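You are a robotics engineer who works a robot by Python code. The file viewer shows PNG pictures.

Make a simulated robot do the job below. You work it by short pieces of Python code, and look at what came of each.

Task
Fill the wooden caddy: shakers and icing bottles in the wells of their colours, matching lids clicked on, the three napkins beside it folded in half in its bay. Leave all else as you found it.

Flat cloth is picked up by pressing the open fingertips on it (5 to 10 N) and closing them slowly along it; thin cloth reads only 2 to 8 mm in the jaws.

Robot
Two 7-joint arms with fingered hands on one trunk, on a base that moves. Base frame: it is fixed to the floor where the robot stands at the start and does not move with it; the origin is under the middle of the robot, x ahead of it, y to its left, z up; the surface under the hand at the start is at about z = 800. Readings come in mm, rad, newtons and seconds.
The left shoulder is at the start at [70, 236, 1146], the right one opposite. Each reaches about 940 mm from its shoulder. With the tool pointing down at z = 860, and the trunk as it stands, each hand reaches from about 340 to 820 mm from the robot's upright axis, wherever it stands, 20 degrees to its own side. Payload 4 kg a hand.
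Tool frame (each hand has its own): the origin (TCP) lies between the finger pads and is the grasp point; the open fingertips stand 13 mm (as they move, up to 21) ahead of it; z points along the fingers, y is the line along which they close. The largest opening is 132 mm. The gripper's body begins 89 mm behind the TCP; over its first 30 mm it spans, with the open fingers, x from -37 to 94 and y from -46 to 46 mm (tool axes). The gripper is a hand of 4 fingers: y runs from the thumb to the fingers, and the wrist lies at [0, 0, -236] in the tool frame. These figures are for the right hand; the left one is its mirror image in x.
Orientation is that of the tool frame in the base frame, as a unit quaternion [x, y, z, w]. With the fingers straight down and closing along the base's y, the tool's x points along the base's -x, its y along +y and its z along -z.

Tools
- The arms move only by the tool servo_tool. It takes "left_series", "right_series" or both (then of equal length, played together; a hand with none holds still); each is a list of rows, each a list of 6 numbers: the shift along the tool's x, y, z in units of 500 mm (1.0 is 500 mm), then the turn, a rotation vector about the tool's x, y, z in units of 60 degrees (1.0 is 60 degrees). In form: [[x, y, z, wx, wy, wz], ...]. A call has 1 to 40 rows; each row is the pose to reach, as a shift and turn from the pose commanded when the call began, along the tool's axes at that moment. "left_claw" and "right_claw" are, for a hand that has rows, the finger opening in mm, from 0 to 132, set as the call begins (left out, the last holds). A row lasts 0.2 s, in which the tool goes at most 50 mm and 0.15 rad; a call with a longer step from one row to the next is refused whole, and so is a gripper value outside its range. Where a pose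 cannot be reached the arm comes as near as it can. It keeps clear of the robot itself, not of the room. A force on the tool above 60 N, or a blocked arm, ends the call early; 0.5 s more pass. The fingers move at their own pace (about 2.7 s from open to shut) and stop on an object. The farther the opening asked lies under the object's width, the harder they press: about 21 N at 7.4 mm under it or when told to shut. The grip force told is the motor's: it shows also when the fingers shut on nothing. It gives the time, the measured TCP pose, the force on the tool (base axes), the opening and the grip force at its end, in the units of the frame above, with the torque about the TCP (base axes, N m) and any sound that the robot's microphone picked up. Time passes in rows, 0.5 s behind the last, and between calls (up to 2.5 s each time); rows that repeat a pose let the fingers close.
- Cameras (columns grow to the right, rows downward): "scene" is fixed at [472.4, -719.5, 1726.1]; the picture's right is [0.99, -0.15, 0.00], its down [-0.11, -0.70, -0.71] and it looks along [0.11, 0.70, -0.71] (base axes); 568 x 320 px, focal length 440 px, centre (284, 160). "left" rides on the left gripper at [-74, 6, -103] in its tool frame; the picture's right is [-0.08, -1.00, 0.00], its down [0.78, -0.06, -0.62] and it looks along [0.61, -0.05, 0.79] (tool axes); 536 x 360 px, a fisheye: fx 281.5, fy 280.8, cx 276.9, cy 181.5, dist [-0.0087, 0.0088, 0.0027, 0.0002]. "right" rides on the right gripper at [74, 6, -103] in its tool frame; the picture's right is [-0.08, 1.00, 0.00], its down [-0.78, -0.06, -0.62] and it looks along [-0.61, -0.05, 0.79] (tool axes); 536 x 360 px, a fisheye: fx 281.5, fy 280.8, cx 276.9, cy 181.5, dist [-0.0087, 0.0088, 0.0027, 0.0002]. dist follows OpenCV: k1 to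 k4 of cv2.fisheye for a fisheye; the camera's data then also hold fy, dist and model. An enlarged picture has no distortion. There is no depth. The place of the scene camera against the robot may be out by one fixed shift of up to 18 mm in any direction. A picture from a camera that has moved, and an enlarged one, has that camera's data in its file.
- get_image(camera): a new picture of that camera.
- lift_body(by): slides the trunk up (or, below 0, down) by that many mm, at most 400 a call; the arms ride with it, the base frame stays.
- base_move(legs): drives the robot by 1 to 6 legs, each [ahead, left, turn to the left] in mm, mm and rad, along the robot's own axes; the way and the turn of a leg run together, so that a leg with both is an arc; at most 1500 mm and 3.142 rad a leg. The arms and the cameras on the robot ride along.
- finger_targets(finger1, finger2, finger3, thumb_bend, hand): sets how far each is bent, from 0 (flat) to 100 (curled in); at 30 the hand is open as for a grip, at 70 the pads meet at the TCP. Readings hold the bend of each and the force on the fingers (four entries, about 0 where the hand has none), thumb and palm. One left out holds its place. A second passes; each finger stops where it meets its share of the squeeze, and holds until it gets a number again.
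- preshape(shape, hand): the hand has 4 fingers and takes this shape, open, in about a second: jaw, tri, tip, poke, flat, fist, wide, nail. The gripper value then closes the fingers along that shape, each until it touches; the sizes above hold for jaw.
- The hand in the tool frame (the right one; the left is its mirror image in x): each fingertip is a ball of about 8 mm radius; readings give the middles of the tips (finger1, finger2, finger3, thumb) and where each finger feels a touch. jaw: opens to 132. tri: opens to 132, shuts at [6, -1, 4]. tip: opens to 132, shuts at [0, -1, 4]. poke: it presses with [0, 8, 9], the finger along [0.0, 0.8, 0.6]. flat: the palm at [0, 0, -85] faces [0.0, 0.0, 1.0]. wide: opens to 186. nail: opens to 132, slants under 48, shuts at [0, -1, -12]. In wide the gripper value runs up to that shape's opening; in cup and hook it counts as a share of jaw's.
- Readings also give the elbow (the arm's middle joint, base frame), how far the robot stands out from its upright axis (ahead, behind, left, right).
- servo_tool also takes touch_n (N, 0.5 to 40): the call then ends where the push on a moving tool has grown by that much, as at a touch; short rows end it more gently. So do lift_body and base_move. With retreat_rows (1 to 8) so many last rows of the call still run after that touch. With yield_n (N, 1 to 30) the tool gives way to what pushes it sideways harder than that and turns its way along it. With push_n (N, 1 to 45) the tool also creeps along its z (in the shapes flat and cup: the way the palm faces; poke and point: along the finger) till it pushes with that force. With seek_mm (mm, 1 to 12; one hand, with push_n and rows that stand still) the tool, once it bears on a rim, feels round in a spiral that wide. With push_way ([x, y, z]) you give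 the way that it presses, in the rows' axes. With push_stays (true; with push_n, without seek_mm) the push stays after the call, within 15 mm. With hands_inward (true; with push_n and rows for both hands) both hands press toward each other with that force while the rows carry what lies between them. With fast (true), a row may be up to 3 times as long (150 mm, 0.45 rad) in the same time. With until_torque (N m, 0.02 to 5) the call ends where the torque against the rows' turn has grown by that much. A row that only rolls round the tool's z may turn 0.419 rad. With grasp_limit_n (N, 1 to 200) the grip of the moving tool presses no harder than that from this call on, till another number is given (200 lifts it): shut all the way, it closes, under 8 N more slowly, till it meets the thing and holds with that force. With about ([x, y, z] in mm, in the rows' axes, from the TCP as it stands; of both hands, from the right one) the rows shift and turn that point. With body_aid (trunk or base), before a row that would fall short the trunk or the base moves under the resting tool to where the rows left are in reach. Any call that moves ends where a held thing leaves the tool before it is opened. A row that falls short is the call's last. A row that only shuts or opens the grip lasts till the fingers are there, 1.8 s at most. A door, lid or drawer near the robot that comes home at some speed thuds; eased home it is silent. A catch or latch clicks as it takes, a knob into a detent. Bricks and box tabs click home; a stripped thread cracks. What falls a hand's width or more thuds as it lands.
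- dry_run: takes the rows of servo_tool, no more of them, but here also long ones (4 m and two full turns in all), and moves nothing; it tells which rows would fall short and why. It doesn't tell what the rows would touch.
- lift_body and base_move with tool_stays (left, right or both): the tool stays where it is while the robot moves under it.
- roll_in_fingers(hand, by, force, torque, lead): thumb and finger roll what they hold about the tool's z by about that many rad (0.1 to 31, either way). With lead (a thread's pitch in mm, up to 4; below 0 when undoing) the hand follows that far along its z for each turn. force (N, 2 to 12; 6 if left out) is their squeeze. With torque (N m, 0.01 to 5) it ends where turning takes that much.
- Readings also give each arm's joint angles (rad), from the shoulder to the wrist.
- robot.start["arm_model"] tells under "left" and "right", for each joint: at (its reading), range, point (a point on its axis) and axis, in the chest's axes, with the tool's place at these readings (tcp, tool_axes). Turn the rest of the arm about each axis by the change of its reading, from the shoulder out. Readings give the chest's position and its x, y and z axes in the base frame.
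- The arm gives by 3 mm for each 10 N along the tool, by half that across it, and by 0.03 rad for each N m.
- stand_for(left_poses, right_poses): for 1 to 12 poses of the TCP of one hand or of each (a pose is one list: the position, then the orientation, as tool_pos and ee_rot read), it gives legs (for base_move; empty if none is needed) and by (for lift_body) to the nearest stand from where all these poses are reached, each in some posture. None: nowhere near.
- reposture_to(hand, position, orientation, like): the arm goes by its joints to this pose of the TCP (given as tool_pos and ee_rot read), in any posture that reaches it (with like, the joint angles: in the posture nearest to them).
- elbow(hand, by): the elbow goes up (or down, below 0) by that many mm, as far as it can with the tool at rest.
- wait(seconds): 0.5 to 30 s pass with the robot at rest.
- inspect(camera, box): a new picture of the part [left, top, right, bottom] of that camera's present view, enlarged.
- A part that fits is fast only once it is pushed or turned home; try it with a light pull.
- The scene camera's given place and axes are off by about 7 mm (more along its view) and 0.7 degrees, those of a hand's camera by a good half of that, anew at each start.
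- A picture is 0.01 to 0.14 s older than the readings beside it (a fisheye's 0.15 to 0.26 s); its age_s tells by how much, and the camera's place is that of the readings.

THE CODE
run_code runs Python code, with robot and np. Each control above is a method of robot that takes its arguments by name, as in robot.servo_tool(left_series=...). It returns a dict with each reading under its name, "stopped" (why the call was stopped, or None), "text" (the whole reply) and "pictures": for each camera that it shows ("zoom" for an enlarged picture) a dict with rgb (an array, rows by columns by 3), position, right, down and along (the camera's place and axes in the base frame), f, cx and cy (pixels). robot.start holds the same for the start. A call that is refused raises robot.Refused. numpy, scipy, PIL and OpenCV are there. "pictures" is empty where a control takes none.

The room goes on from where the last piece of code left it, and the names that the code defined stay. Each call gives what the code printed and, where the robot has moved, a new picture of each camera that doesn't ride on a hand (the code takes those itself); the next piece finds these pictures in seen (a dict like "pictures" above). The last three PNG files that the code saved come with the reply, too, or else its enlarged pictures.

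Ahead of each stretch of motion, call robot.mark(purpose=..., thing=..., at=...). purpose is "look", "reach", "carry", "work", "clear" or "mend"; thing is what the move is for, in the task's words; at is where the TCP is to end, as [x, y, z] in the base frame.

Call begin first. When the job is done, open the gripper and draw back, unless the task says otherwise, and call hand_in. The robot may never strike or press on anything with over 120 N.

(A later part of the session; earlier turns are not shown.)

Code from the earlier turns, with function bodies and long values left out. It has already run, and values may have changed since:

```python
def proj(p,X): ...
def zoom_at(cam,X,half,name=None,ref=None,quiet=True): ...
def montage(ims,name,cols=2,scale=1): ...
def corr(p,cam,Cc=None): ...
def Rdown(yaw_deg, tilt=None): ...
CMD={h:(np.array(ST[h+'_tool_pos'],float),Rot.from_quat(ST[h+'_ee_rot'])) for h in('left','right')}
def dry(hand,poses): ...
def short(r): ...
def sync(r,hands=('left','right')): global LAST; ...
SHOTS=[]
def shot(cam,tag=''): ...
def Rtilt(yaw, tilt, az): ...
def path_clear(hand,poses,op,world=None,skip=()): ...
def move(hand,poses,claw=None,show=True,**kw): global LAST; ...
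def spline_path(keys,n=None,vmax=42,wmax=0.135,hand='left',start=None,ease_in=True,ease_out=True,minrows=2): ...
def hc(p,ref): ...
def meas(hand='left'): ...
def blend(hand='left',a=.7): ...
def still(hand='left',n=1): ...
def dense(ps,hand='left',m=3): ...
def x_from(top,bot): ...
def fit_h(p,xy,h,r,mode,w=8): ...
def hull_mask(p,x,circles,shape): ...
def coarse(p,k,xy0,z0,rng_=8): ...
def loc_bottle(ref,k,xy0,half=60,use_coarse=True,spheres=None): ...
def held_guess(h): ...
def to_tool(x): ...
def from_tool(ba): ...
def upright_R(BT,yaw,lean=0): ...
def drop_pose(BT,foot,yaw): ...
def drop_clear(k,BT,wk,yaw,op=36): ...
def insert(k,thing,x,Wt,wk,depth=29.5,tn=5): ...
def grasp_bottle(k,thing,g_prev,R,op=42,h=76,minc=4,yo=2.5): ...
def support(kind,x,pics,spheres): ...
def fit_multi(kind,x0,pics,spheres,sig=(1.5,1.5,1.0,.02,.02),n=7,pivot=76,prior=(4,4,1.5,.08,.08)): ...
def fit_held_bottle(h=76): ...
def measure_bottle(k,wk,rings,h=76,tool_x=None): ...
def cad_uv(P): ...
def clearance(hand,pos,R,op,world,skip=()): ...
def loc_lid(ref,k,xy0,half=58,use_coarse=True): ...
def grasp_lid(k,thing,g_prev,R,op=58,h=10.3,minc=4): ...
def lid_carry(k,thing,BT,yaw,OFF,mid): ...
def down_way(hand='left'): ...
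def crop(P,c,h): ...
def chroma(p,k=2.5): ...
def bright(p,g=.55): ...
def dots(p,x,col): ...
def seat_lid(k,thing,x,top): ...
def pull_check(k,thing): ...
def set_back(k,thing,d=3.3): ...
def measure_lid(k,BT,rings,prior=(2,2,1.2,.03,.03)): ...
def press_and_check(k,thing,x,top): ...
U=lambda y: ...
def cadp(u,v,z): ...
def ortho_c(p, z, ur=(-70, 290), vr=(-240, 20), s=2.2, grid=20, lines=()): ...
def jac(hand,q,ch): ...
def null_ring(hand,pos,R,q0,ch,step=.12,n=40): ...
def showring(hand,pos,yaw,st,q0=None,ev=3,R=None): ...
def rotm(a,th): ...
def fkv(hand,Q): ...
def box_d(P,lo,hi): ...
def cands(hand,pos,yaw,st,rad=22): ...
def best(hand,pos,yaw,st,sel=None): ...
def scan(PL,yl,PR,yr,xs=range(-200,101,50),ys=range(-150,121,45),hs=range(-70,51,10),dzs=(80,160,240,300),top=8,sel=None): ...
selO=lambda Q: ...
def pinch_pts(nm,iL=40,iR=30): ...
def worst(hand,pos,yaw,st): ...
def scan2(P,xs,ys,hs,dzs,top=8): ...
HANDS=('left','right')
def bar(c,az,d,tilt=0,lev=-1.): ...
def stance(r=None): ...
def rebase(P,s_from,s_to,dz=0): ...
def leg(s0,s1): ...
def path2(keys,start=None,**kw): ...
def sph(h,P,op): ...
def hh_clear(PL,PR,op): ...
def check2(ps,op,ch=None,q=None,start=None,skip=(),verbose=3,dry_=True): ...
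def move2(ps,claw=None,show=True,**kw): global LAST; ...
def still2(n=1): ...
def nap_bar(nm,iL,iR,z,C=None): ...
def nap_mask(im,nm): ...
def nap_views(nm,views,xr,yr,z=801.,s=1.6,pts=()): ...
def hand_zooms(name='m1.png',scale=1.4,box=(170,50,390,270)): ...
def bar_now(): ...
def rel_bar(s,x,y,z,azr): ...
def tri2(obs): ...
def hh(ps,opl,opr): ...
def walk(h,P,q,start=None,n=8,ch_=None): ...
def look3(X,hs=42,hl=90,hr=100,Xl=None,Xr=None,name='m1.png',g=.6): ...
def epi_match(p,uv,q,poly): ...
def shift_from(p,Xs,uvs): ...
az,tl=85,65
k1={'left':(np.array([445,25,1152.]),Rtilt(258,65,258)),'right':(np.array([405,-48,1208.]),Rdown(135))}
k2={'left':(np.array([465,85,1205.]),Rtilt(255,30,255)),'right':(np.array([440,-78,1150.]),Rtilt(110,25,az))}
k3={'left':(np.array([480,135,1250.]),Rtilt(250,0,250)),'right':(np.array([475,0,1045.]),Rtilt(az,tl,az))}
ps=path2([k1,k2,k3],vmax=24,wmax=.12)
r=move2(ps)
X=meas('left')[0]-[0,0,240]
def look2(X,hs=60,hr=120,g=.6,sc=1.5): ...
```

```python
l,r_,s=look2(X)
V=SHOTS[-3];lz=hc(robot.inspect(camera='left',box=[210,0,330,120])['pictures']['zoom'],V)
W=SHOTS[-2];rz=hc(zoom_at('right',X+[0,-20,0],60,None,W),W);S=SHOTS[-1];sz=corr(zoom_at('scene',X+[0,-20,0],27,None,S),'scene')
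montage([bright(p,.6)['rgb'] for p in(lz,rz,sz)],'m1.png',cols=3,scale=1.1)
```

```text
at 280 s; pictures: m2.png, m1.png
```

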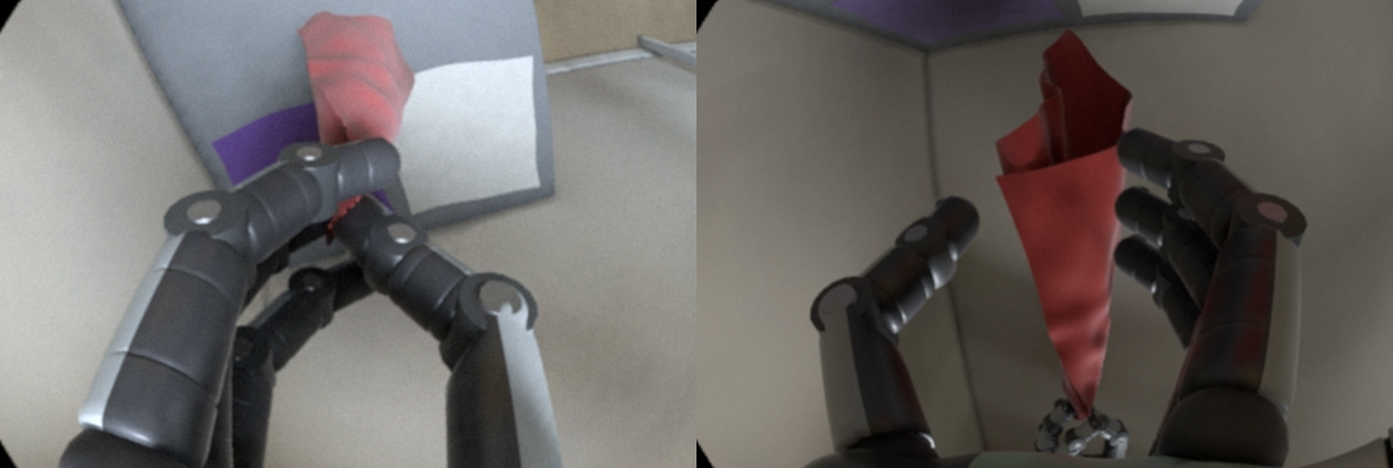

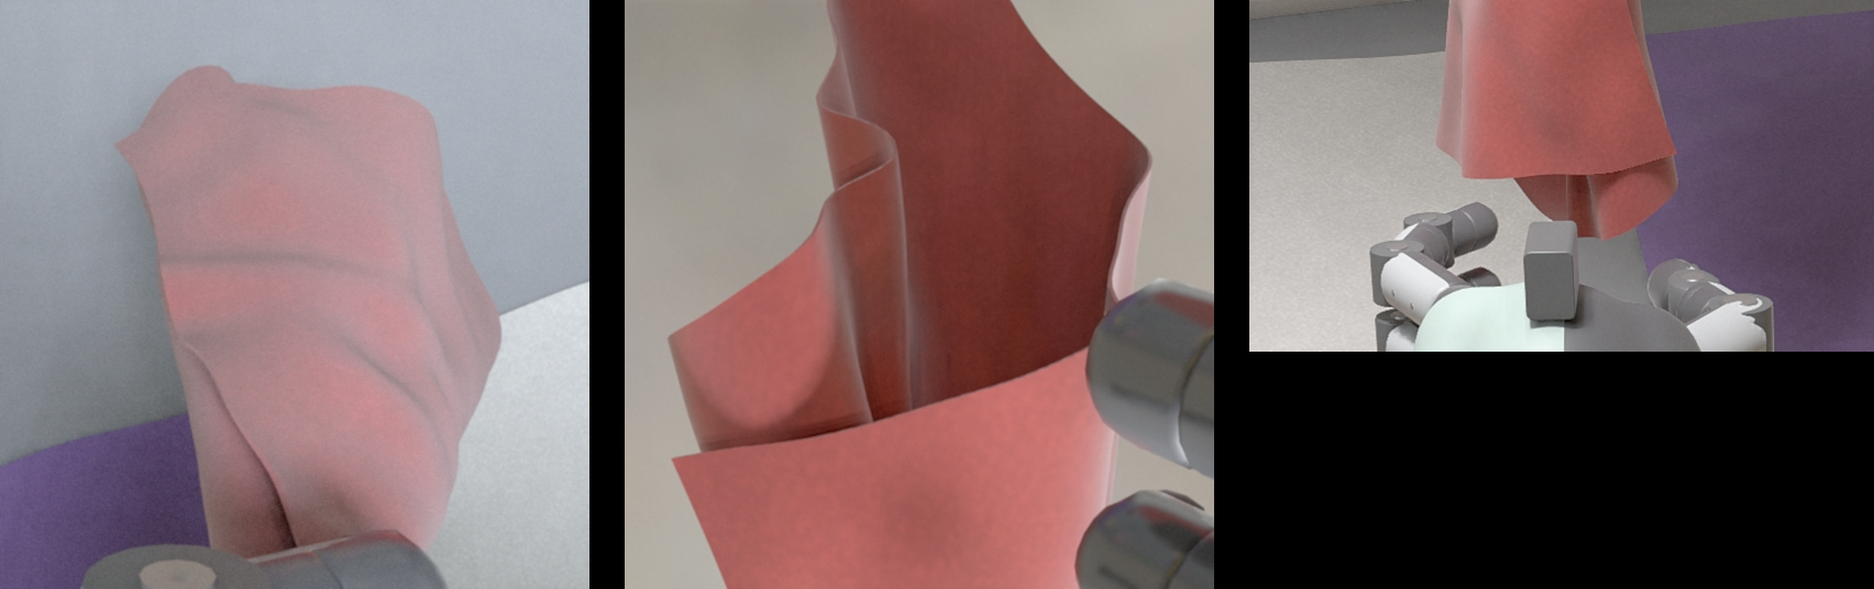

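```python
f_=1.1
cB=tri2([(lz,(115/f_,147/f_)),(rz,(47/f_,459/f_)),(sz,(426/f_,153/f_))]);print(cB,tri2([(rz,(47/f_,459/f_)),(sz,(426/f_,153/f_))]),tri2([(lz,(115/f_,147/f_)),(rz,(47/f_,459/f_))]),np.linalg.norm(cB[0]-meas('left')[0]))
print('fold',tri2([(rz,(43/f_,339/f_)),(sz,(428/f_,188/f_))]))
print('low',tri2([(rz,(200/f_,200/f_)),(sz,(350/f_,238/f_))]))
for uv in((1640,164),(1600,173),(1540,176),(1470,177)):
    print('edge',epi_match(sz,((uv[0]-1249)/f_,uv[1]/f_),lz,[(115/f_,147/f_),(143/f_,125/f_),(175/f_,78/f_),(210/f_,66/f_),(238/f_,84/f_),(330/f_,88/f_),(390/f_,87/f_),(433/f_,115/f_)])[0].round())
```

```text
(array([ 516.69,   83.44, 1033.38]), [1.5, 3.2, 2.8]) (array([ 517.84,   86.41, 1032.7 ]), [2.7, 2.7]) (array([ 517.42,   82.18, 1031.55]), [1.8, 1.8]) 226.7738102740733
fold (array([ 517.88,   91.03, 1011.72]), [2.4, 2.4])
low (array([487.53,  91.1 , 990.6 ]), [2.4, 2.4])
edge [ 502.   77. 1038.]
edge [ 487.   73. 1039.]
edge [ 465.   84. 1031.]
edge [ 440.   96. 1023.]
at 280 s; pictures: none, as the robot has not moved
```

```python
k={'left':(np.array([500,135,1250.]),Rdown(160)),'right':(np.array([450,5,1050.]),Rtilt(88,70,88))}
ps=path2([k],vmax=20,wmax=.12);q1=check2(ps,50,verbose=0)
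robot.mark(purpose='mend',thing='red napkin',at=[500.,135.,1250.])
r=move2(ps,right_claw=30);[blend(h,1.) for h in HANDS]
```

```text
left ik err 0.1 elbow-wall 250 joint margin [0.74 0.32 0.12 1.22 0.23 1.12 1.03] clear (np.float64(245.33765698340983), 'wall')
right ik err 0.0 elbow-wall 477 joint margin [1.74 1.4  0.57 0.7  1.26 1.75 2.48] clear (np.float64(64.57909389486416), 'gB')
rows 15 hand-hand 184.8
dry: every row is in reach
t=283.8 stop=None
 left pos=[ 500.1  135.  1250.3] yaw=160.0 zax=[0.002, 0.002, -1.0] F=[ 0.1 -0.2  0.5] M=[ 0.03  0.01 -0.01] op=0.0 grip=10.1 q=[ 2.17 -0.04 -2.3   1.23 -1.04  0.8   0.56]
 right pos=[ 450.4    5.7 1050. ] yaw=87.9 zax=[0.036, 0.938, -0.345] F=[-0.2  0.1  0.1] M=[-0.08  0.01 -0.07] op=28.7 grip=0.1 q=[ 1.2   1.   -2.02  1.83  0.22  0.24 -0.52]
  left joints allow a turn about the tool's z of: [3.84, -2.618]
  right joints allow a turn about the tool's z of: [3.665, -2.618]
  stops so far: 1, the hardest at 60 N
at 284 s; pictures: scene
```

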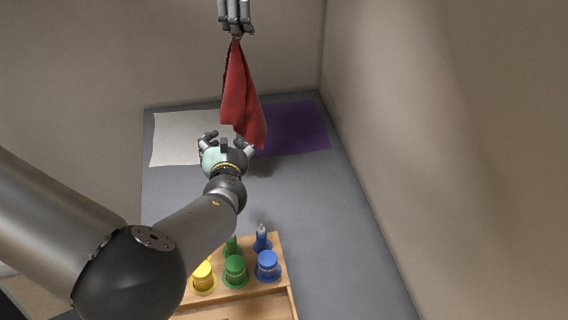

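```python
X=meas('left')[0]-[20,10,190]
l,r_,s=look2(X,hs=65,hr=120)
```

```text
at 286 s; pictures: m1.png, m2.png
```

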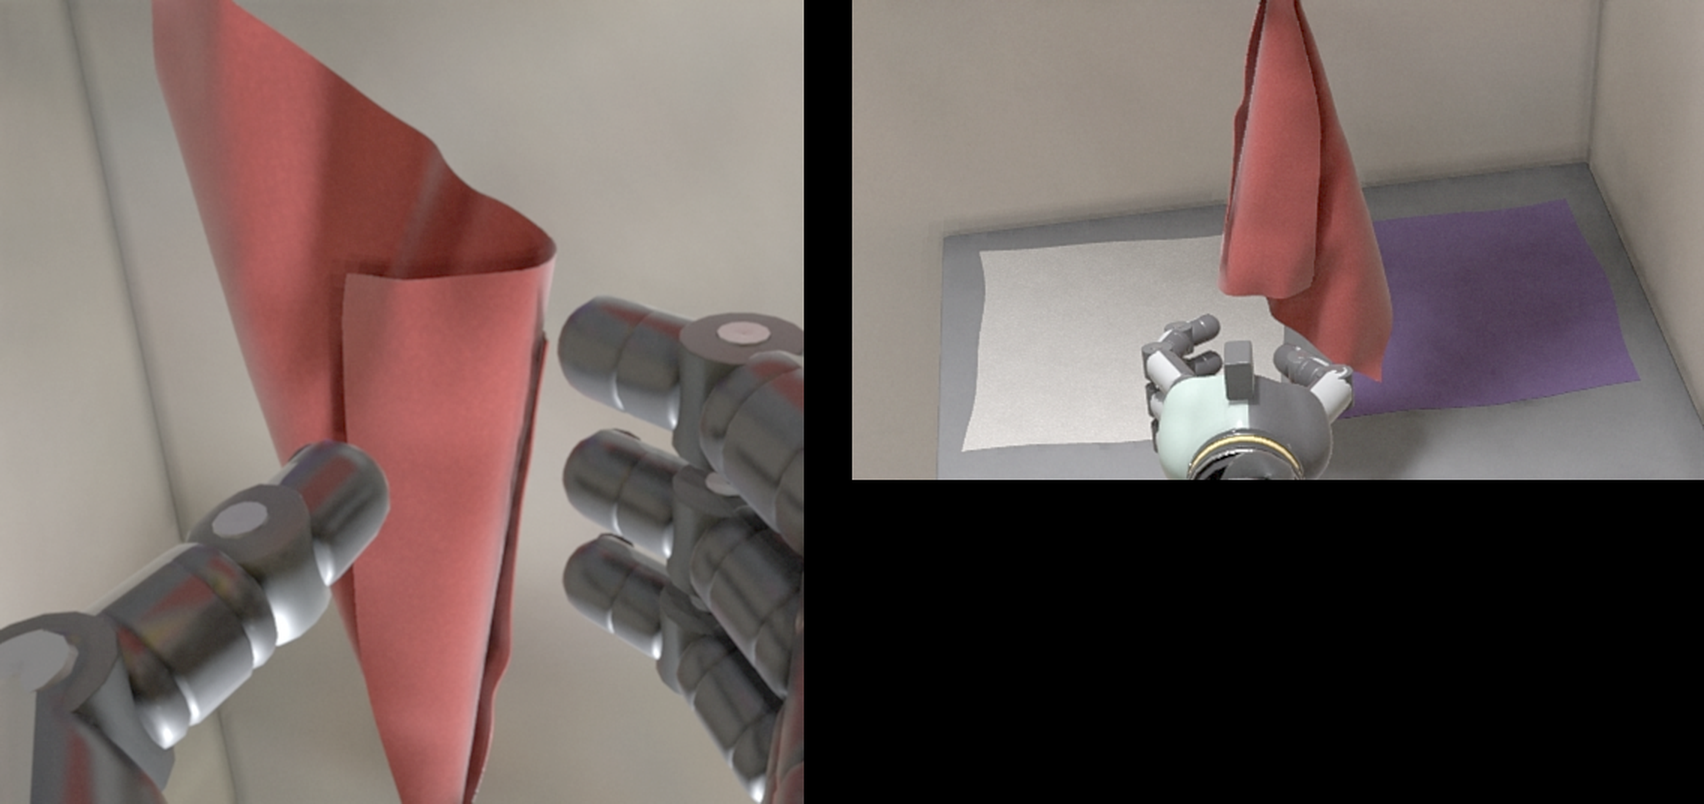

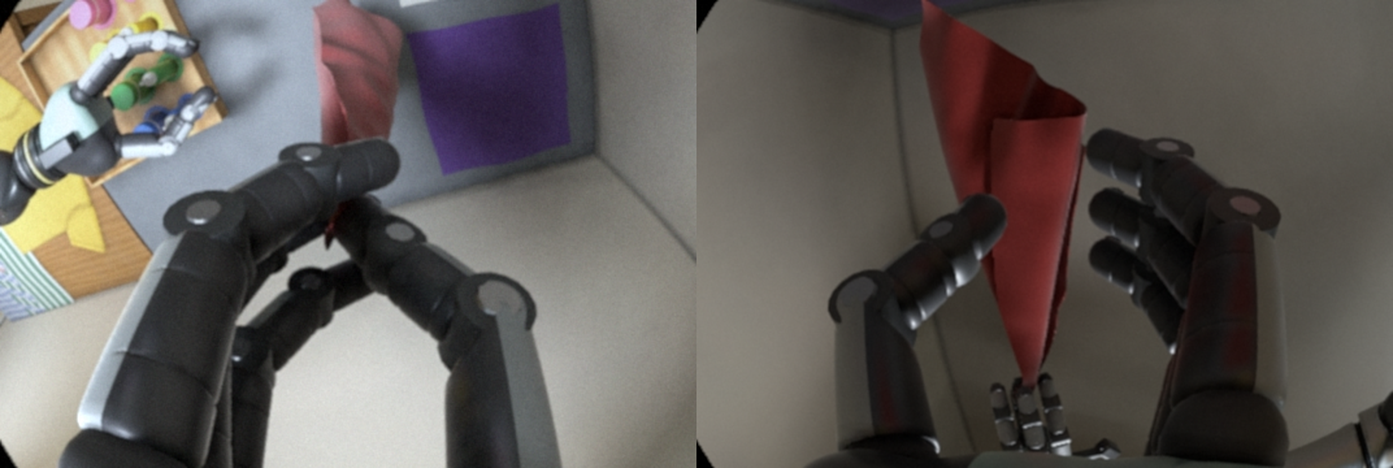

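```python
X=meas('left')[0]-[10,30,240]
V=shot('left');W=shot('right');S=shot('scene')
rz=hc(zoom_at('right',X+[10,0,-20],80,None,W),W);sz=corr(zoom_at('scene',X+[10,0,-20],30,None,S),'scene');lz=hc(robot.inspect(camera='left',box=[200,0,340,140])['pictures']['zoom'],V)
montage([bright(p,.7)['rgb'] for p in(rz,sz)],'m1.png',cols=2,scale=1.6);montage([bright(lz,.7)['rgb']],'m2.png')
```

```text
at 286 s; pictures: m1.png, m2.png
```

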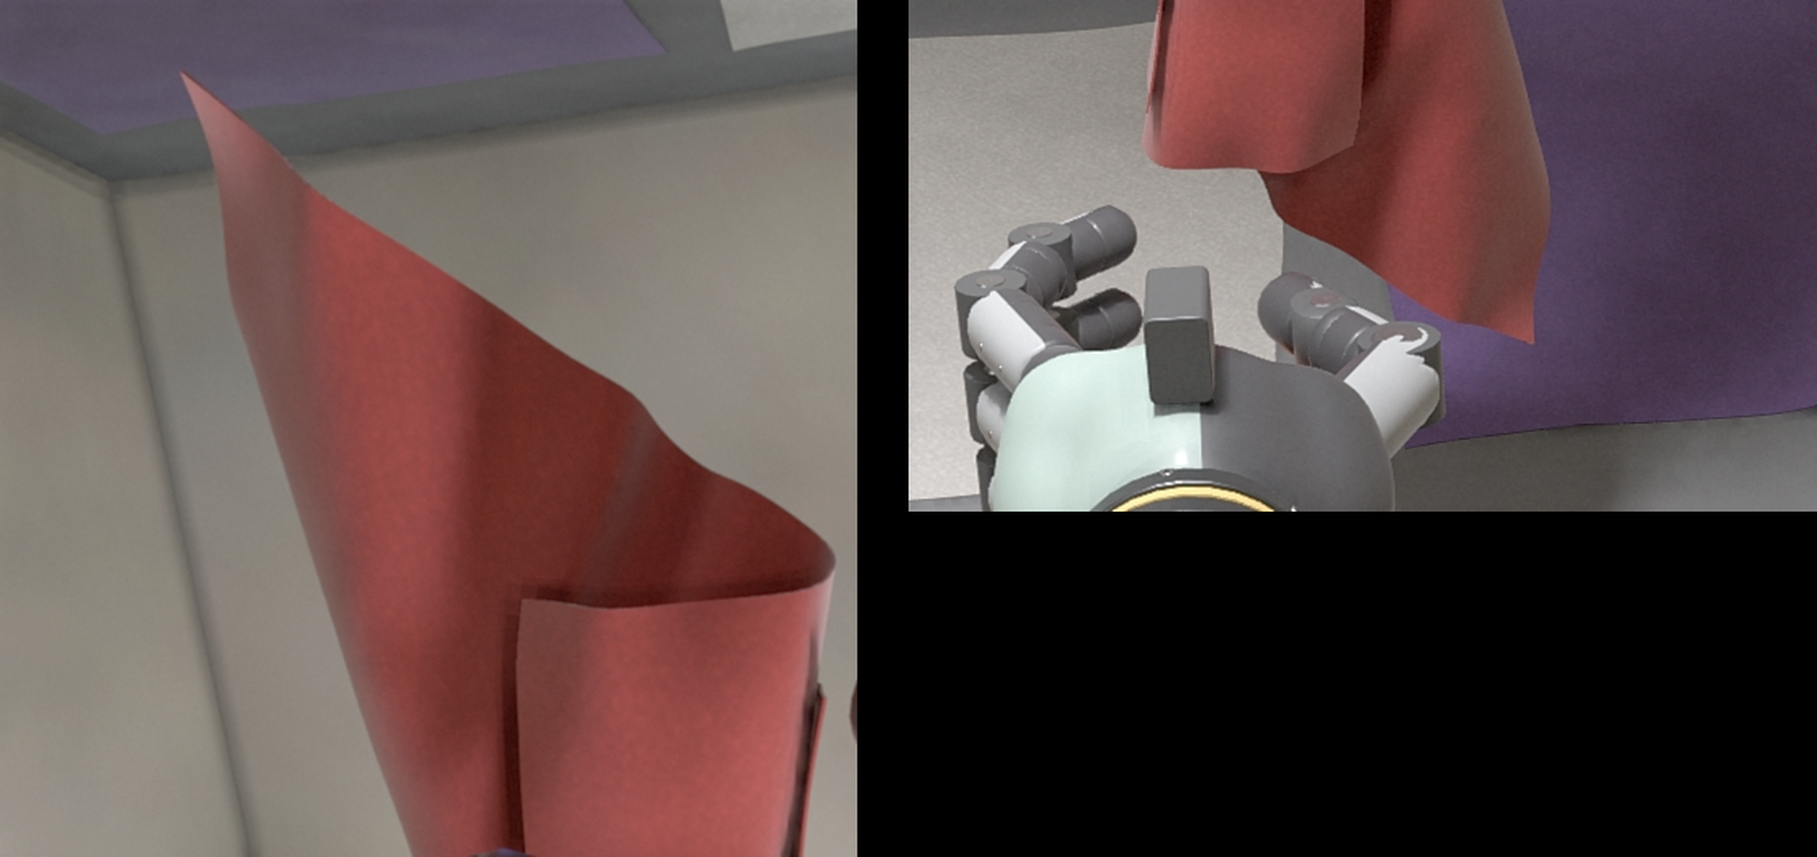

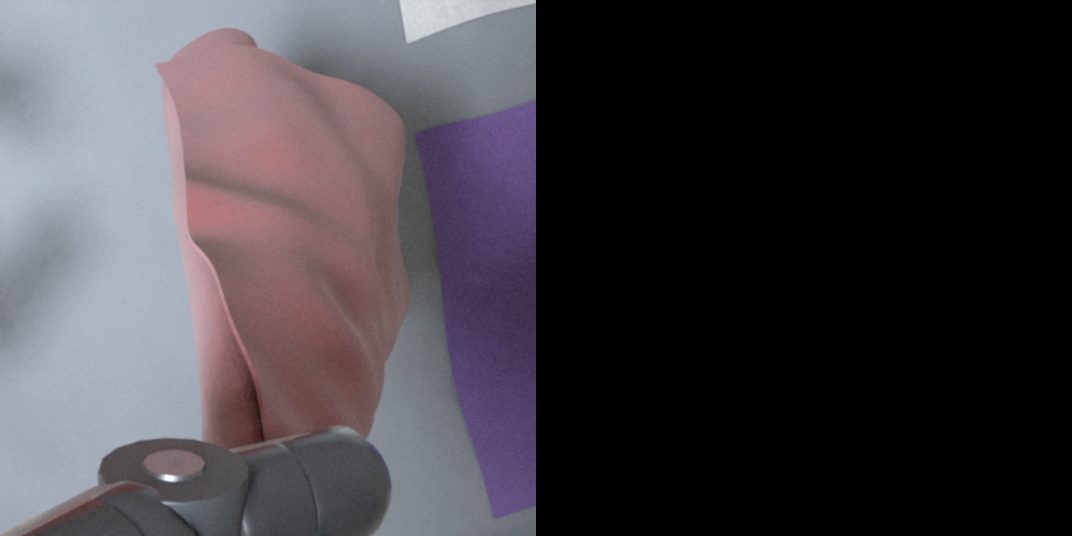

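```python
f_=1.6;R_=lambda u,v:(u/f_,v/f_);S_=lambda u,v:((u-909)/f_,v/f_)
cD=tri2([(rz,R_(522,599)),(sz,S_(1354,144))]);cC=tri2([(rz,R_(180,70)),(sz,S_(1534,345))]);print(cD,cC,np.linalg.norm(cD[0]-meas('left')[0]),np.linalg.norm(cC[0]-meas('left')[0]))
front=[R_(*p) for p in((522,599),(610,608),(720,601),(800,592),(833,575))]
for uv in((1320,160),(1288,173),(1230,166),(1175,167),(1148,150)): print('front',epi_match(sz,S_(*uv),rz,front)[0].round())
back=[R_(*p) for p in((180,70),(300,185),(480,300),(630,392),(660,430),(700,465),(780,503),(833,552))]
for uv in((1460,322),(1400,290),(1340,247),(1282,218),(1260,175)): print('back',epi_match(sz,S_(*uv),rz,back)[0].round())
```

```text
(array([ 497.65,  123.43, 1009.23]), [2.6, 2.6]) (array([549.59, 128.95, 914.65]), [3.7, 3.7]) 241.36421133234782 339.3376624992982
front [ 485.  117. 1011.]
front [ 475.  111. 1012.]
front [ 459.  117. 1012.]
front [ 443.  119. 1011.]
front [ 437.  131. 1009.]
back [523. 119. 940.]
back [506. 123. 952.]
back [489. 133. 962.]
back [473. 133. 976.]
back [467. 147. 982.]
at 286 s; pictures: none, as the robot has not moved
```

```python
k={'left':(np.array([490,135,1255.]),Rdown(62)),'right':(np.array([462,45,1005.]),Rtilt(90,78,90))}
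ps=path2([k],vmax=20,wmax=.11);q1=check2(ps,30,verbose=0)
robot.mark(purpose='mend',thing='red napkin',at=[490.,135.,1255.])
r=move2(ps);[blend(h,1.) for h in HANDS]
```

```text
left ik err 0.1 elbow-wall 279 joint margin [0.66 0.3  0.02 1.16 0.45 1.09 2.12] clear (np.float64(239.0872341257251), 'wall')
right ik err 0.0 elbow-wall 470 joint margin [1.78 1.19 0.54 0.71 1.06 1.57 2.49] clear (np.float64(31.663400220692317), 'gB')
rows 17 hand-hand 192.3
dry: every row is in reach
t=290.2 stop=None
 left pos=[ 489.6  134.5 1254.7] yaw=62.3 zax=[-0.001, -0.003, -1.0] F=[ 0.1  2.6 -0.8] M=[-0.43  0.04  0.01] op=0.0 grip=9.5 q=[ 2.2  -0.01 -2.3   1.29 -1.03  0.8  -1.12]
 right pos=[ 461.7   44.7 1005.5] yaw=89.9 zax=[0.002, 0.979, -0.203] F=[-0.5 -0.3  0.3] M=[-0.08  0.02 -0.12] op=28.7 grip=0.0 q=[ 1.    0.8  -1.95  1.52  0.41  0.43 -0.49]
  left joints allow a turn about the tool's z of: [2.094, -4.363]
  right joints allow a turn about the tool's z of: [4.538, -2.793]
  stops so far: 1, the hardest at 60 N
at 290 s; pictures: scene
```

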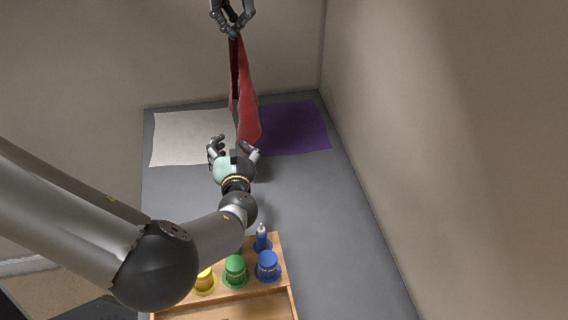

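```python
r=robot.wait(seconds=2);LAST=r
def lookD(X,hr=90,hs=32):
    W=shot('right');S=shot('scene')
    rz=hc(zoom_at('right',X,hr,None,W),W);sz=corr(zoom_at('scene',X,hs,None,S),'scene')
    montage([bright(p,.7)['rgb'] for p in(rz,sz)],'m1.png',cols=2,scale=1.6);return rz,sz
X=meas('left')[0]-[10,0,250];rz,sz=lookD(X)
```

```text
at 293 s; pictures: scene, m1.png
```

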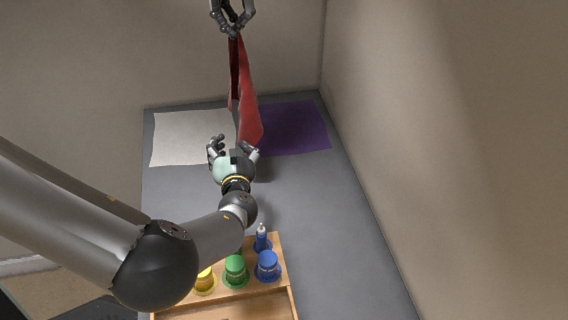

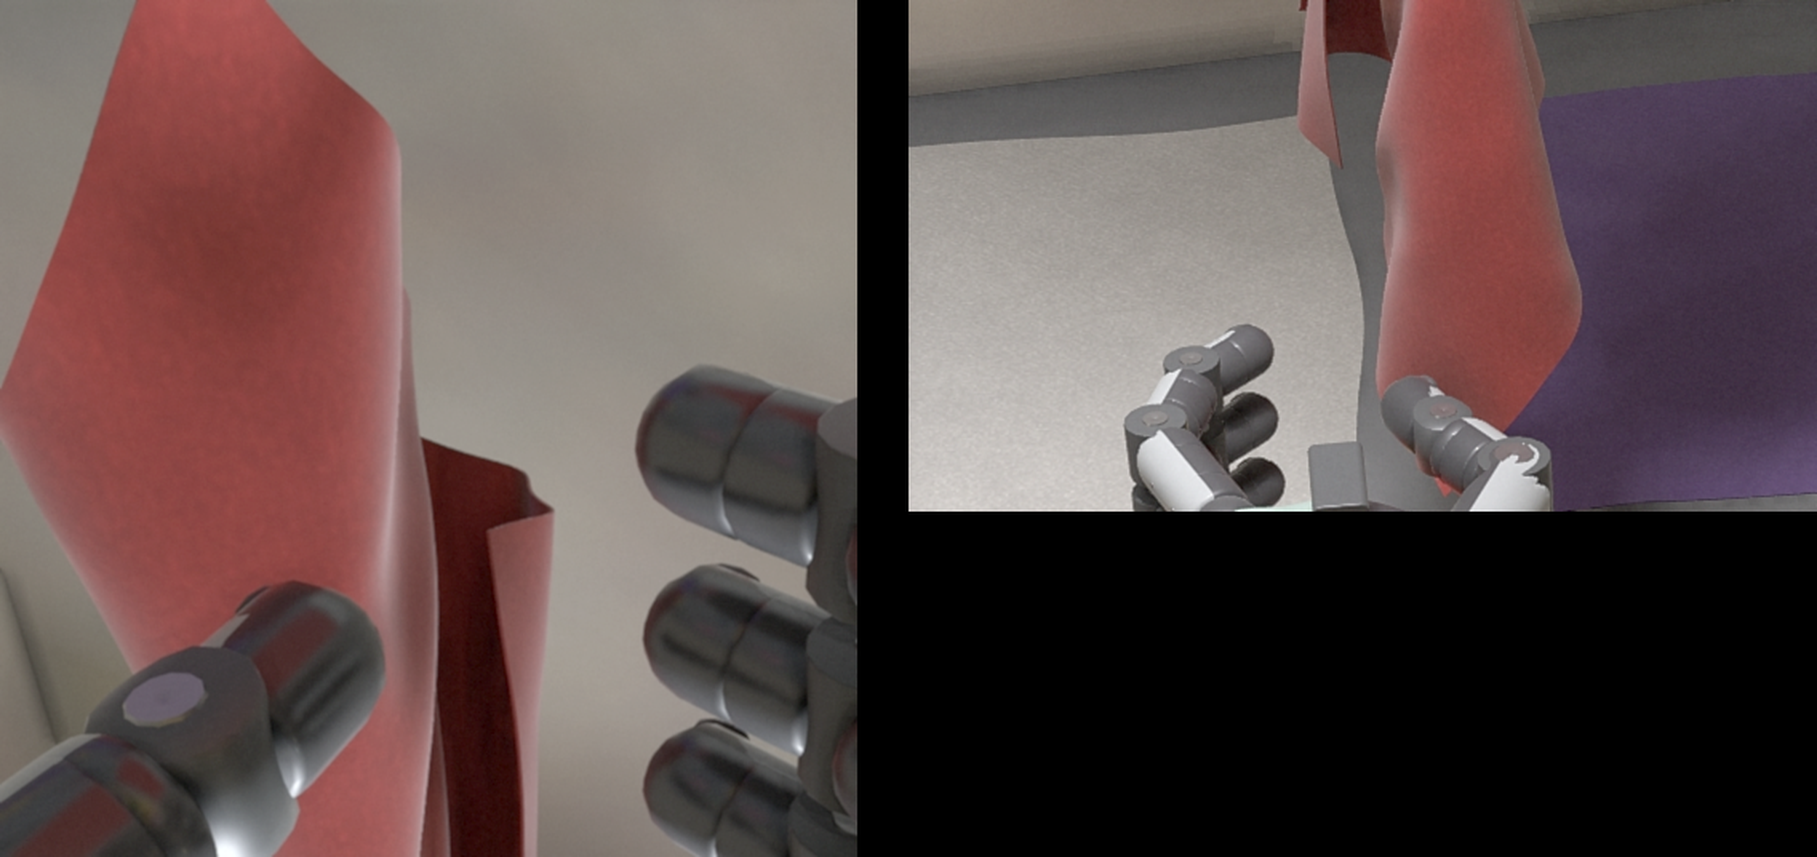

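```python
cD=tri2([(rz,R_(486,530)),(sz,S_(1341,167))]);print(cD,np.linalg.norm(cD[0]-meas('left')[0]))
print('bend',tri2([(rz,R_(553,512)),(sz,S_(1299,118))]))
edge=[R_(*p) for p in((486,530),(497,620),(515,720),(525,857))]
for uv in((1335,130),(1328,80),(1322,20)): print('edge',epi_match(sz,S_(*uv),rz,edge)[0].round(1))
main=[R_(*p) for p in((400,150),(403,300),(422,440),(436,560),(436,720))]
for uv in((1378,380),(1385,230),(1378,150),(1395,60)): print('main',epi_match(sz,S_(*uv),rz,main)[0].round(1))
tp,Rt=meas('right');T=tp+Rt.apply(LAST['right_fingertips']);print(T.round(1));print((proj(sz,T)*1.6+[909,0]).round(),(proj(rz,T)*1.6).round())
```

```text
(array([ 472.09,  150.02, 1019.97]), [2.3, 2.3]) 235.79013174973696
bend (array([ 459.74,  172.17, 1023.55]), [1.6, 1.6])
edge [ 469.2  109.  1067.3]
edge [ 469.5  120.6 1077. ]
edge [ 470.2  137.1 1086.6]
main [474.9  80.1 992.5]
main [ 481.5  124.8 1014.3]
main [ 483.5  150.  1025.5]
main [ 490.1  183.6 1034.7]
[[ 438.9   46.3  981.7]
 [ 439.2   49.2 1003.9]
 [ 440.2   54.9 1026.6]
 [ 486.    49.1 1003.8]]
[[1268.  493.]
 [1262.  432.]
 [1258.  362.]
 [1420.  418.]] [[718. 447.]
 [715. 632.]
 [705. 779.]
 [318. 659.]]
at 293 s; pictures: none, as the robot has not moved
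```

```python
dS=shift_from(sz,T[[2,3]],np.array([S_(1247,352),S_(1412,408)]));print(dS)
cD=tri2([(rz,R_(486,530)),(dict(sz,position=sz['position']-dS),S_(1341,167))]);print(cD)
D0=cD[0];Rr=Rtilt(68,80,68);th=np.array([0,-20.5,3.5])
TP=lambda d:(D0+d-Rr.apply(th),Rr)
ps=spline_path([TP(np.array([-10,-62,6.])),TP(np.array([-1,-30,13.]))],hand='right',vmax=16,wmax=.1)
q,er,w=walk('right',ps[-1],np.array(LAST['right_joint angles']));print(q,er,path_clear('right',dense(ps,'right'),22),short(dry('right',ps)))
robot.mark(purpose='mend',thing='red napkin',at=[float(v) for v in ps[-1][0]])
r=move('right',ps+[ps[-1]]*3,claw=22);blend('right',1.);print(r['right_fingertips'])
rz,sz=lookD(D0,hr=75,hs=27)
```

```text
[-2.4   1.93  2.53]
(array([ 473.13,  146.57, 1018.85]), [0.9, 0.9])
[ 0.87  0.66 -1.85  1.69  0.59 -0.15 -0.6 ] 0.18893358035164884 (np.float64(33.80164504638237), 'gB') every row is in reach
t=295.3 stop=None
 right pos=[ 451.9  121.2 1031.9] yaw=68.1 zax=[0.367, 0.914, -0.174] F=[-0.2  0.1  0. ] M=[-0.06  0.03 -0.11] op=21.4 grip=0.1 q=[ 0.87  0.67 -1.85  1.7   0.59 -0.15 -0.61]
  left_mean force: [0.2, 2.18, -0.96]
  right_mean force: [-0.18, 0.06, 0.14]
  right joints allow a turn about the tool's z of: [4.538, -2.618]
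  stops so far: 1, the hardest at 60 N
[[23.0, 18.8, 6.1], [-0.3, 19.0, 4.8], [-23.3, 18.1, 5.1], [-0.7, -20.5, 4.8]]
at 295 s; pictures: scene, m1.png
```

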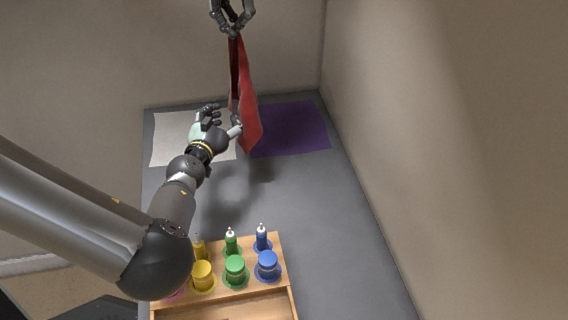

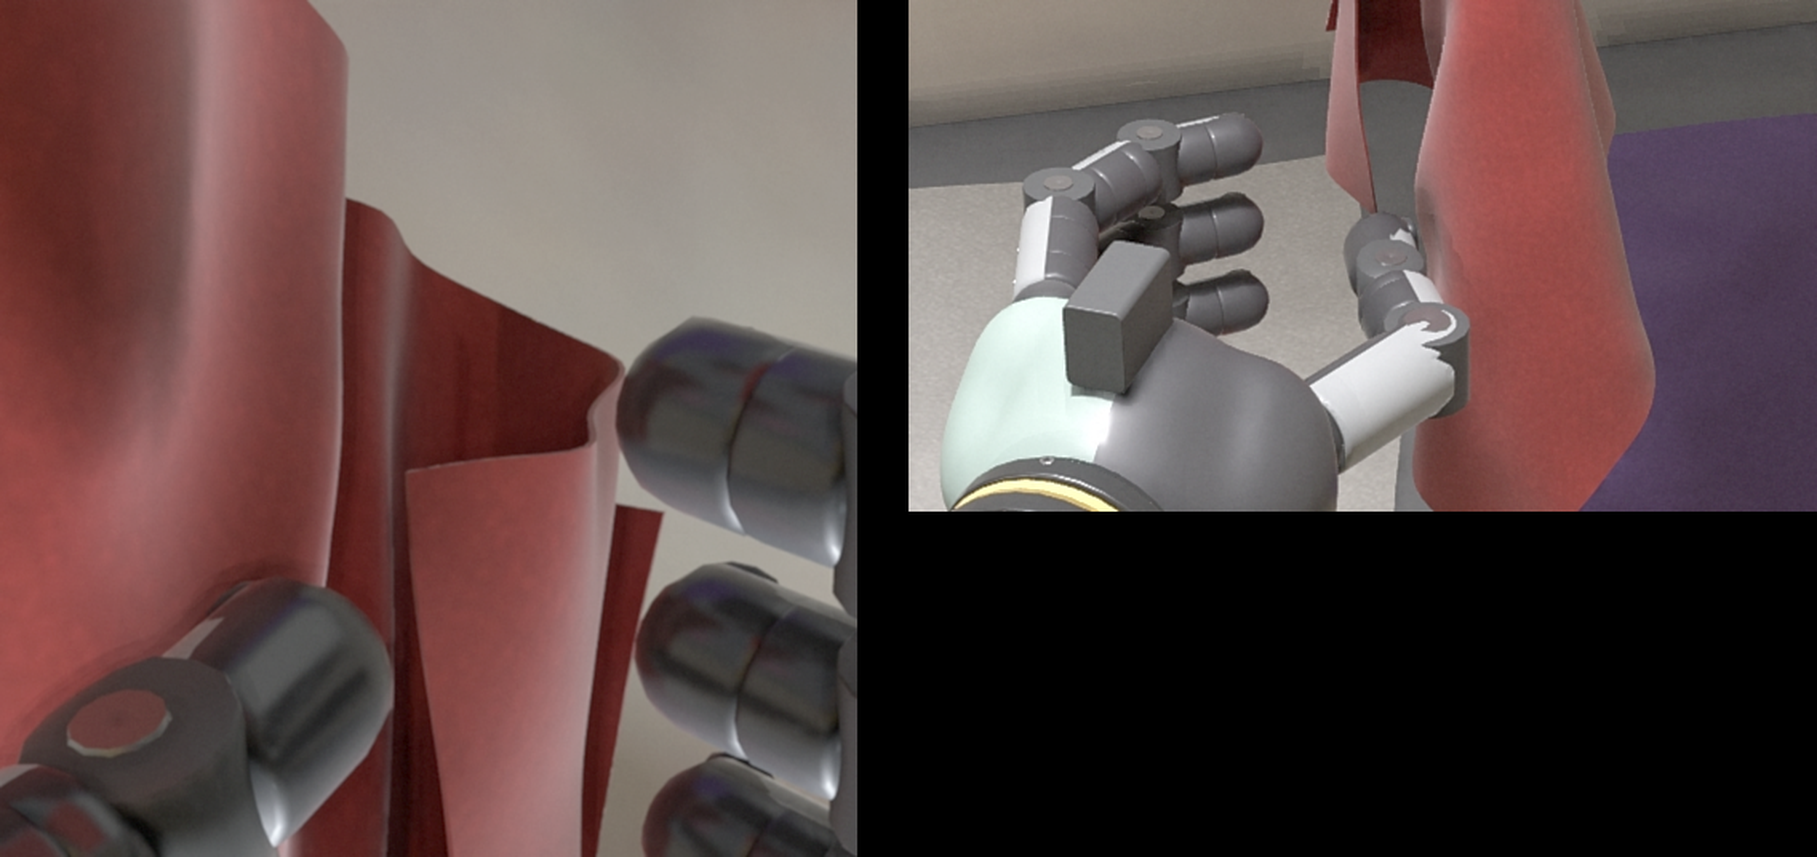

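```python
cD=tri2([(rz,R_(405,470)),(dict(sz,position=sz['position']-dS),S_(1376,213))]);print(cD)
D0=(cD[0]+D0)/2
ps=[TP(np.array(d,float)) for d in((5,-24,13),(11,-15,13),(13,-6,13),(13,2,13))]
robot.mark(purpose='mend',thing='red napkin',at=[float(v) for v in ps[-1][0]])
r=move('right',ps+[ps[-1]]*2,show=False);blend('right',1.)
rz,sz=lookD(D0+[0,0,10],hr=75,hs=27)
```

```text
(array([ 474.04,  145.85, 1019.56]), [1.6, 1.6])
at 298 s; pictures: scene, m1.png
```

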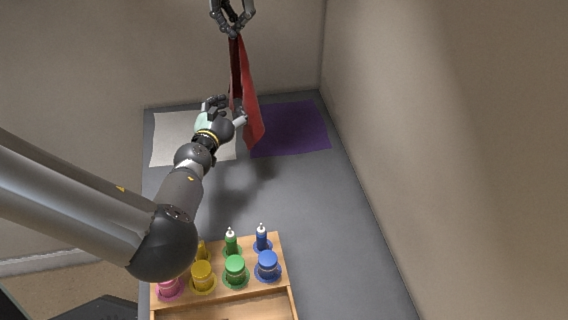

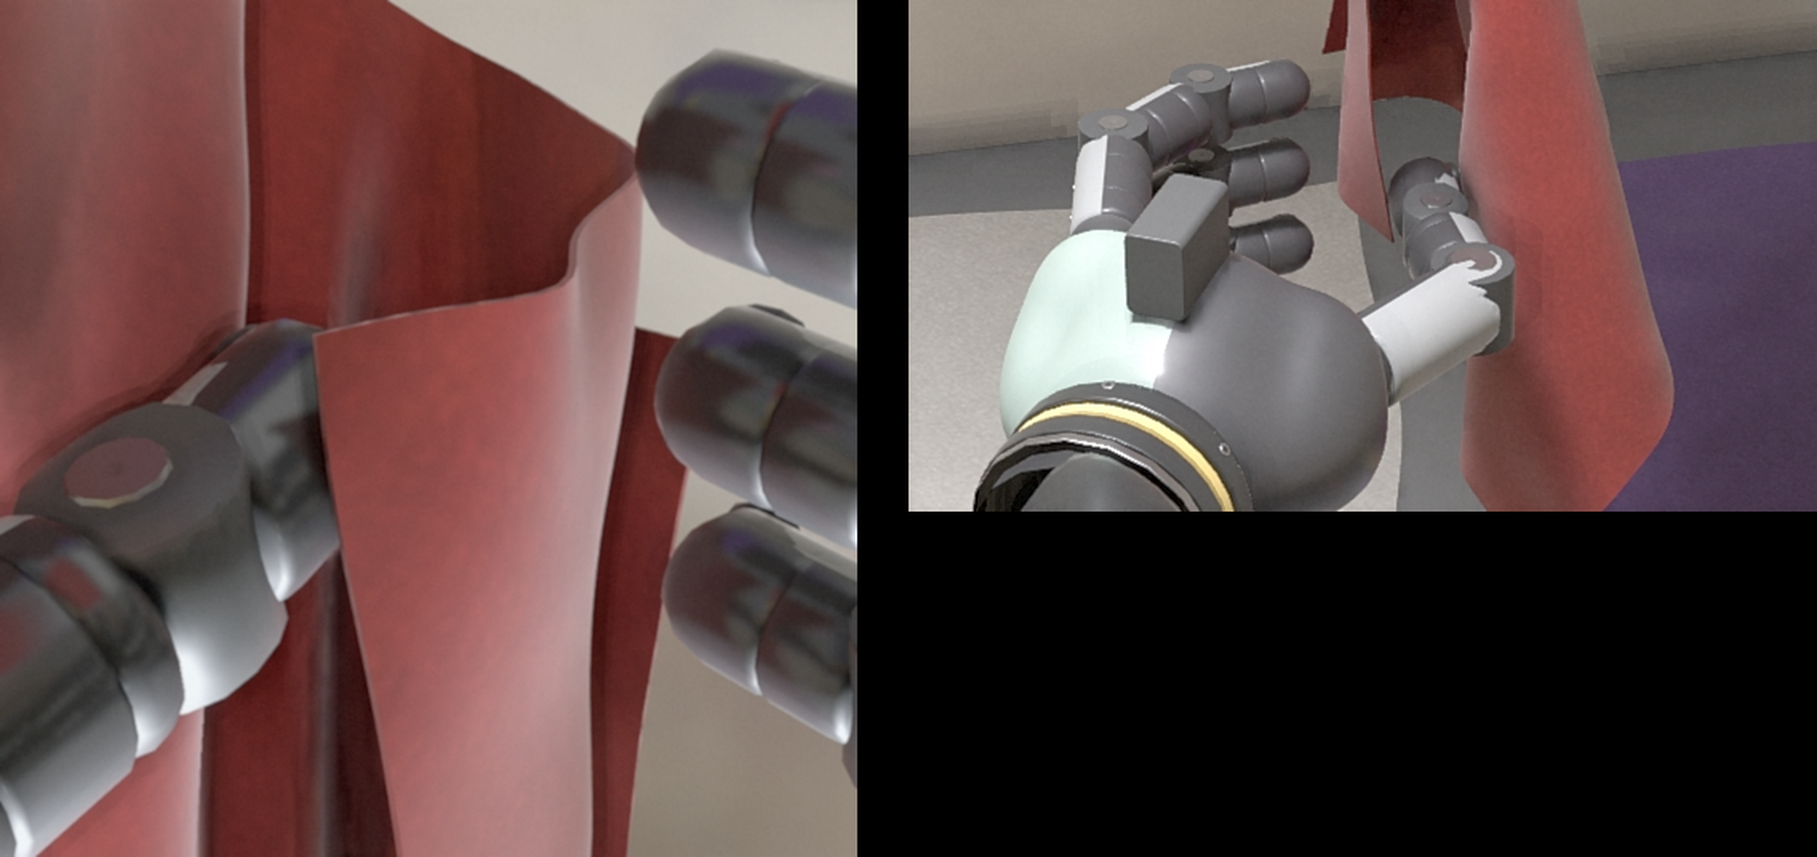

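```python
cD=tri2([(rz,R_(313,333)),(dict(sz,position=sz['position']-dS),S_(1393,241))]);cE=tri2([(rz,R_(568,285)),(dict(sz,position=sz['position']-dS),S_(1339,195))])
tp,Rt=meas('right');print(cD,cE,Rt.inv().apply(cD[0]-tp),Rt.inv().apply(cE[0]-tp),LAST['right_fingertips'])
```

```text
(array([ 478.75,  143.74, 1020.53]), [2.0, 2.0]) (array([ 465.16,  163.76, 1022.34]), [1.2, 1.2]) [ 12.23 -15.83  -1.49] [ 8.17  4.25 11.51] [[23.0, 18.8, 6.1], [-0.3, 19.0, 4.8], [-23.3, 18.1, 5.1], [-0.7, -20.5, 4.8]]
at 298 s; pictures: none, as the robot has not moved
```

```python
p0,R0=CMD['right'];P1=(p0+R0.apply([-3,0,4.5]),R0);P2=(p0+R0.apply([-3,-6,4.5]),R0)
robot.mark(purpose='mend',thing='red napkin',at=[float(v) for v in P2[0]])
r=move('right',[P1],show=False)
r=move('right',[P2]*6,claw=0,grasp_limit_n=10);blend('right',1.);print(r['right_fingertips'])
rz,sz=lookD(D0+[0,8,12],hr=75,hs=27)
```

```text
t=300.3 stop=None
 right pos=[ 473.4  154.7 1035.1] yaw=68.1 zax=[0.366, 0.914, -0.177] F=[0.  0.2 0.6] M=[-0.09  0.04 -0.07] op=0.0 grip=9.6 q=[ 0.9   0.59 -1.81  1.61  0.53 -0.16 -0.55]
  left_mean force: [0.29, 2.4, -1.16]
  right_mean force: [-0.01, 0.14, 0.22]
  right joints allow a turn about the tool's z of: [4.538, -2.793]
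  stops so far: 1, the hardest at 60 N
[[23.2, -0.6, 4.0], [0.1, 10.6, 7.0], [-23.0, 0.6, 5.2], [0.5, -6.3, 4.4]]
at 301 s; pictures: scene, m1.png
```

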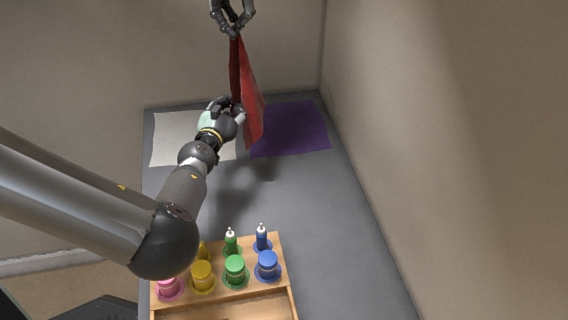

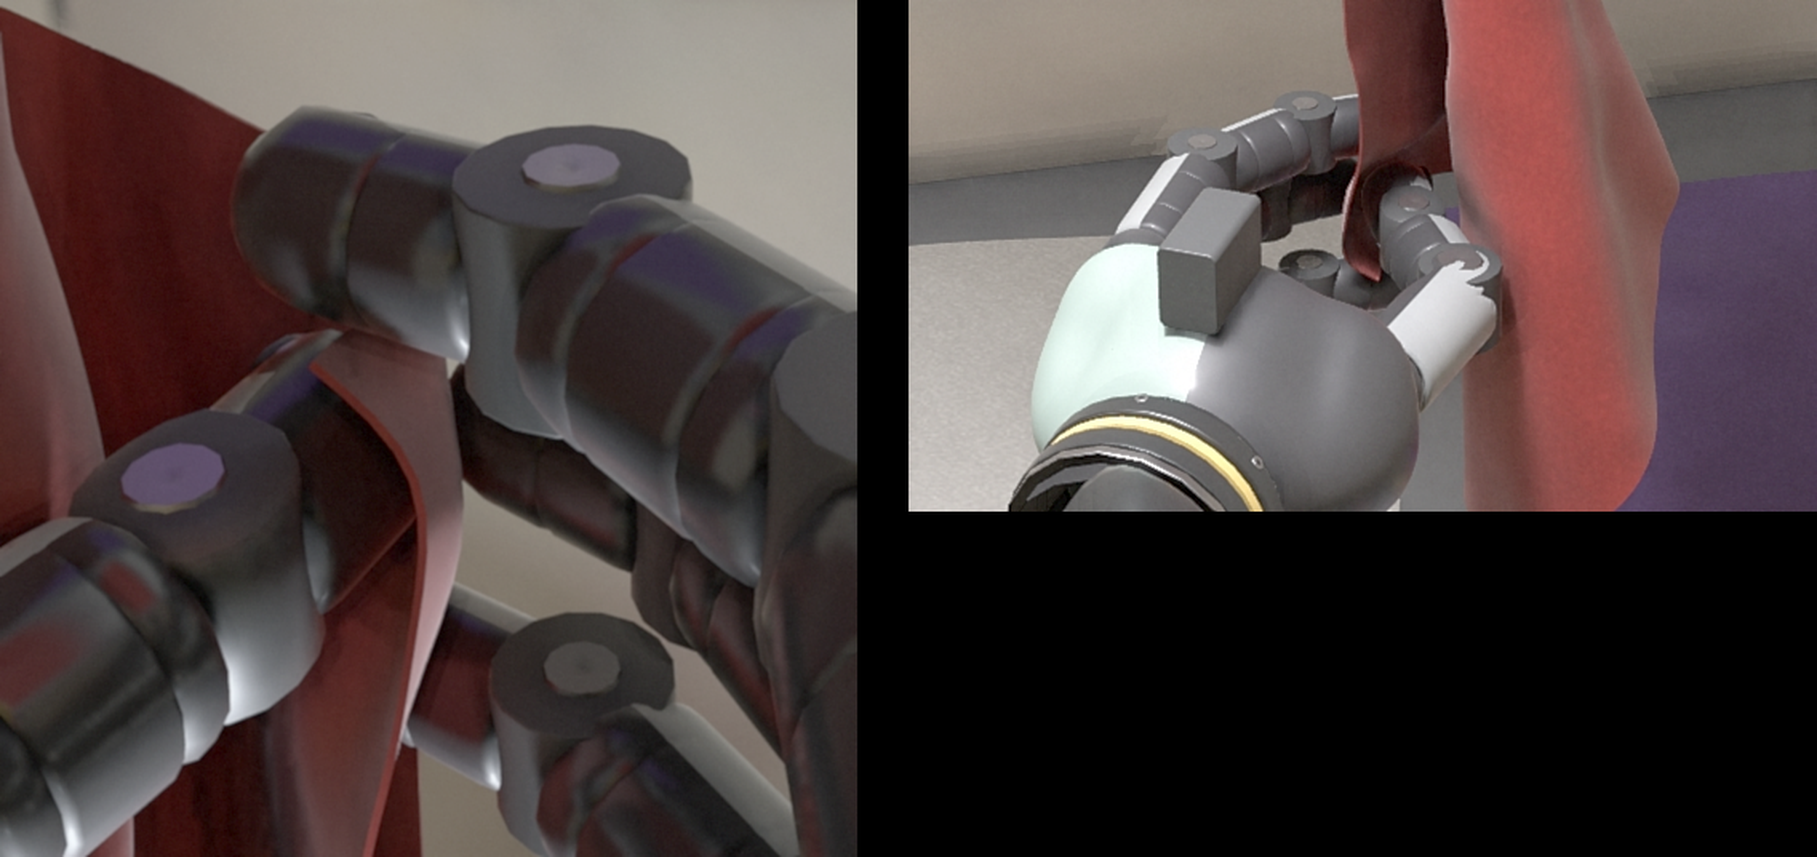

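```python
cC_,azC=rel_bar(stance(),533,0,1205,48.5);dC=212.;e=np.array([np.cos(np.radians(azC)),np.sin(np.radians(azC)),0]);print(cC_,azC)
L0=CMD['left'][0];L1=cC_+e*dC/2;keys=[]
for t,rad in((.12,214),(.3,208),(.5,206),(.7,207),(.87,210),(1.,dC)):
    pl=L0+(L1-L0)*t;ph=np.radians(-5+95*t)
    keys.append({'left':(pl,Rdown(62+(azC-62)*t)),'right':(pl+rad*(-np.sin(ph)*e+[0,0,-np.cos(ph)]),Rtilt(68+(azC-68)*t,80*(1-t)**1.0,68+(azC-68)*t))})
ps=path2(keys,vmax=22,wmax=.1);q1=check2(ps,0,verbose=4)
pin=lambda P:P[0]+P[1].apply([0,3,5.5])
print(np.round([np.linalg.norm(pin(a)-pin(b)) for a,b in zip([CMD['left']]+ps['left'],[CMD['right']]+ps['right'])]))
```

```text
[ 429.23   85.26 1205.  ] 69.12648062470964
   left 1 [ 489.  136. 1253.] [ 2.19 -0.02 -2.31  1.27 -1.02  0.8  -1.13] 0 [ 199.  217. 1624.]
   left 5 [ 483.  150. 1239.] [ 2.17  0.02 -2.3   1.32 -1.02  0.75 -1.1 ] 0 [ 197.  232. 1620.]
   left 9 [ 477.  163. 1226.] [ 2.15  0.06 -2.31  1.35 -1.01  0.71 -1.07] 0 [ 196.  246. 1615.]
   left 13 [ 470.  177. 1212.] [ 2.14  0.1  -2.31  1.39 -1.    0.67 -1.05] 0 [ 193.  260. 1609.]
   left 16 [ 467.  184. 1205.] [ 2.13  0.12 -2.31  1.4  -1.    0.65 -1.03] 0 [ 192.  267. 1606.]
left ik err 0.0 elbow-wall 219 joint margin [0.78 0.38 0.25 1.11 0.44 1.21 1.87] clear (np.float64(225.21784385272906), 'wall')
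   right 1 [ 476.  145. 1035.] [ 0.92  0.62 -1.81  1.63  0.47 -0.18 -0.53] 0 [ 361. -380. 1252.]
   right 5 [ 453.   71. 1049.] [ 1.15  0.83 -1.82  1.98 -0.05 -0.45 -0.28] 0 [ 379. -439. 1329.]
   right 9 [ 421.   16. 1093.] [ 1.47  0.81 -1.75  2.15 -0.82 -0.44  0.31] 0 [ 403. -424. 1408.]
   right 13 [ 398.  -14. 1161.] [ 1.75  0.6  -1.69  2.09 -1.32 -0.01  0.66] 0 [ 420. -352. 1490.]
   right 16 [ 391.  -14. 1205.] [ 1.9   0.43 -1.73  1.93 -1.45  0.27  0.65] 0 [ 413. -298. 1542.]
right ik err 0.2 elbow-wall 408 joint margin [1.07 0.83 0.74 0.35 0.02 1.5  2.33] clear (np.float64(116.66423359723606), 'gB')
rows 16 hand-hand 90.0
dry: every row is in reach
[217. 214. 210. 208. 205. 204. 203. 203. 203. 203. 204. 205. 207. 209. 209. 211. 212.]
at 301 s; pictures: scene
```

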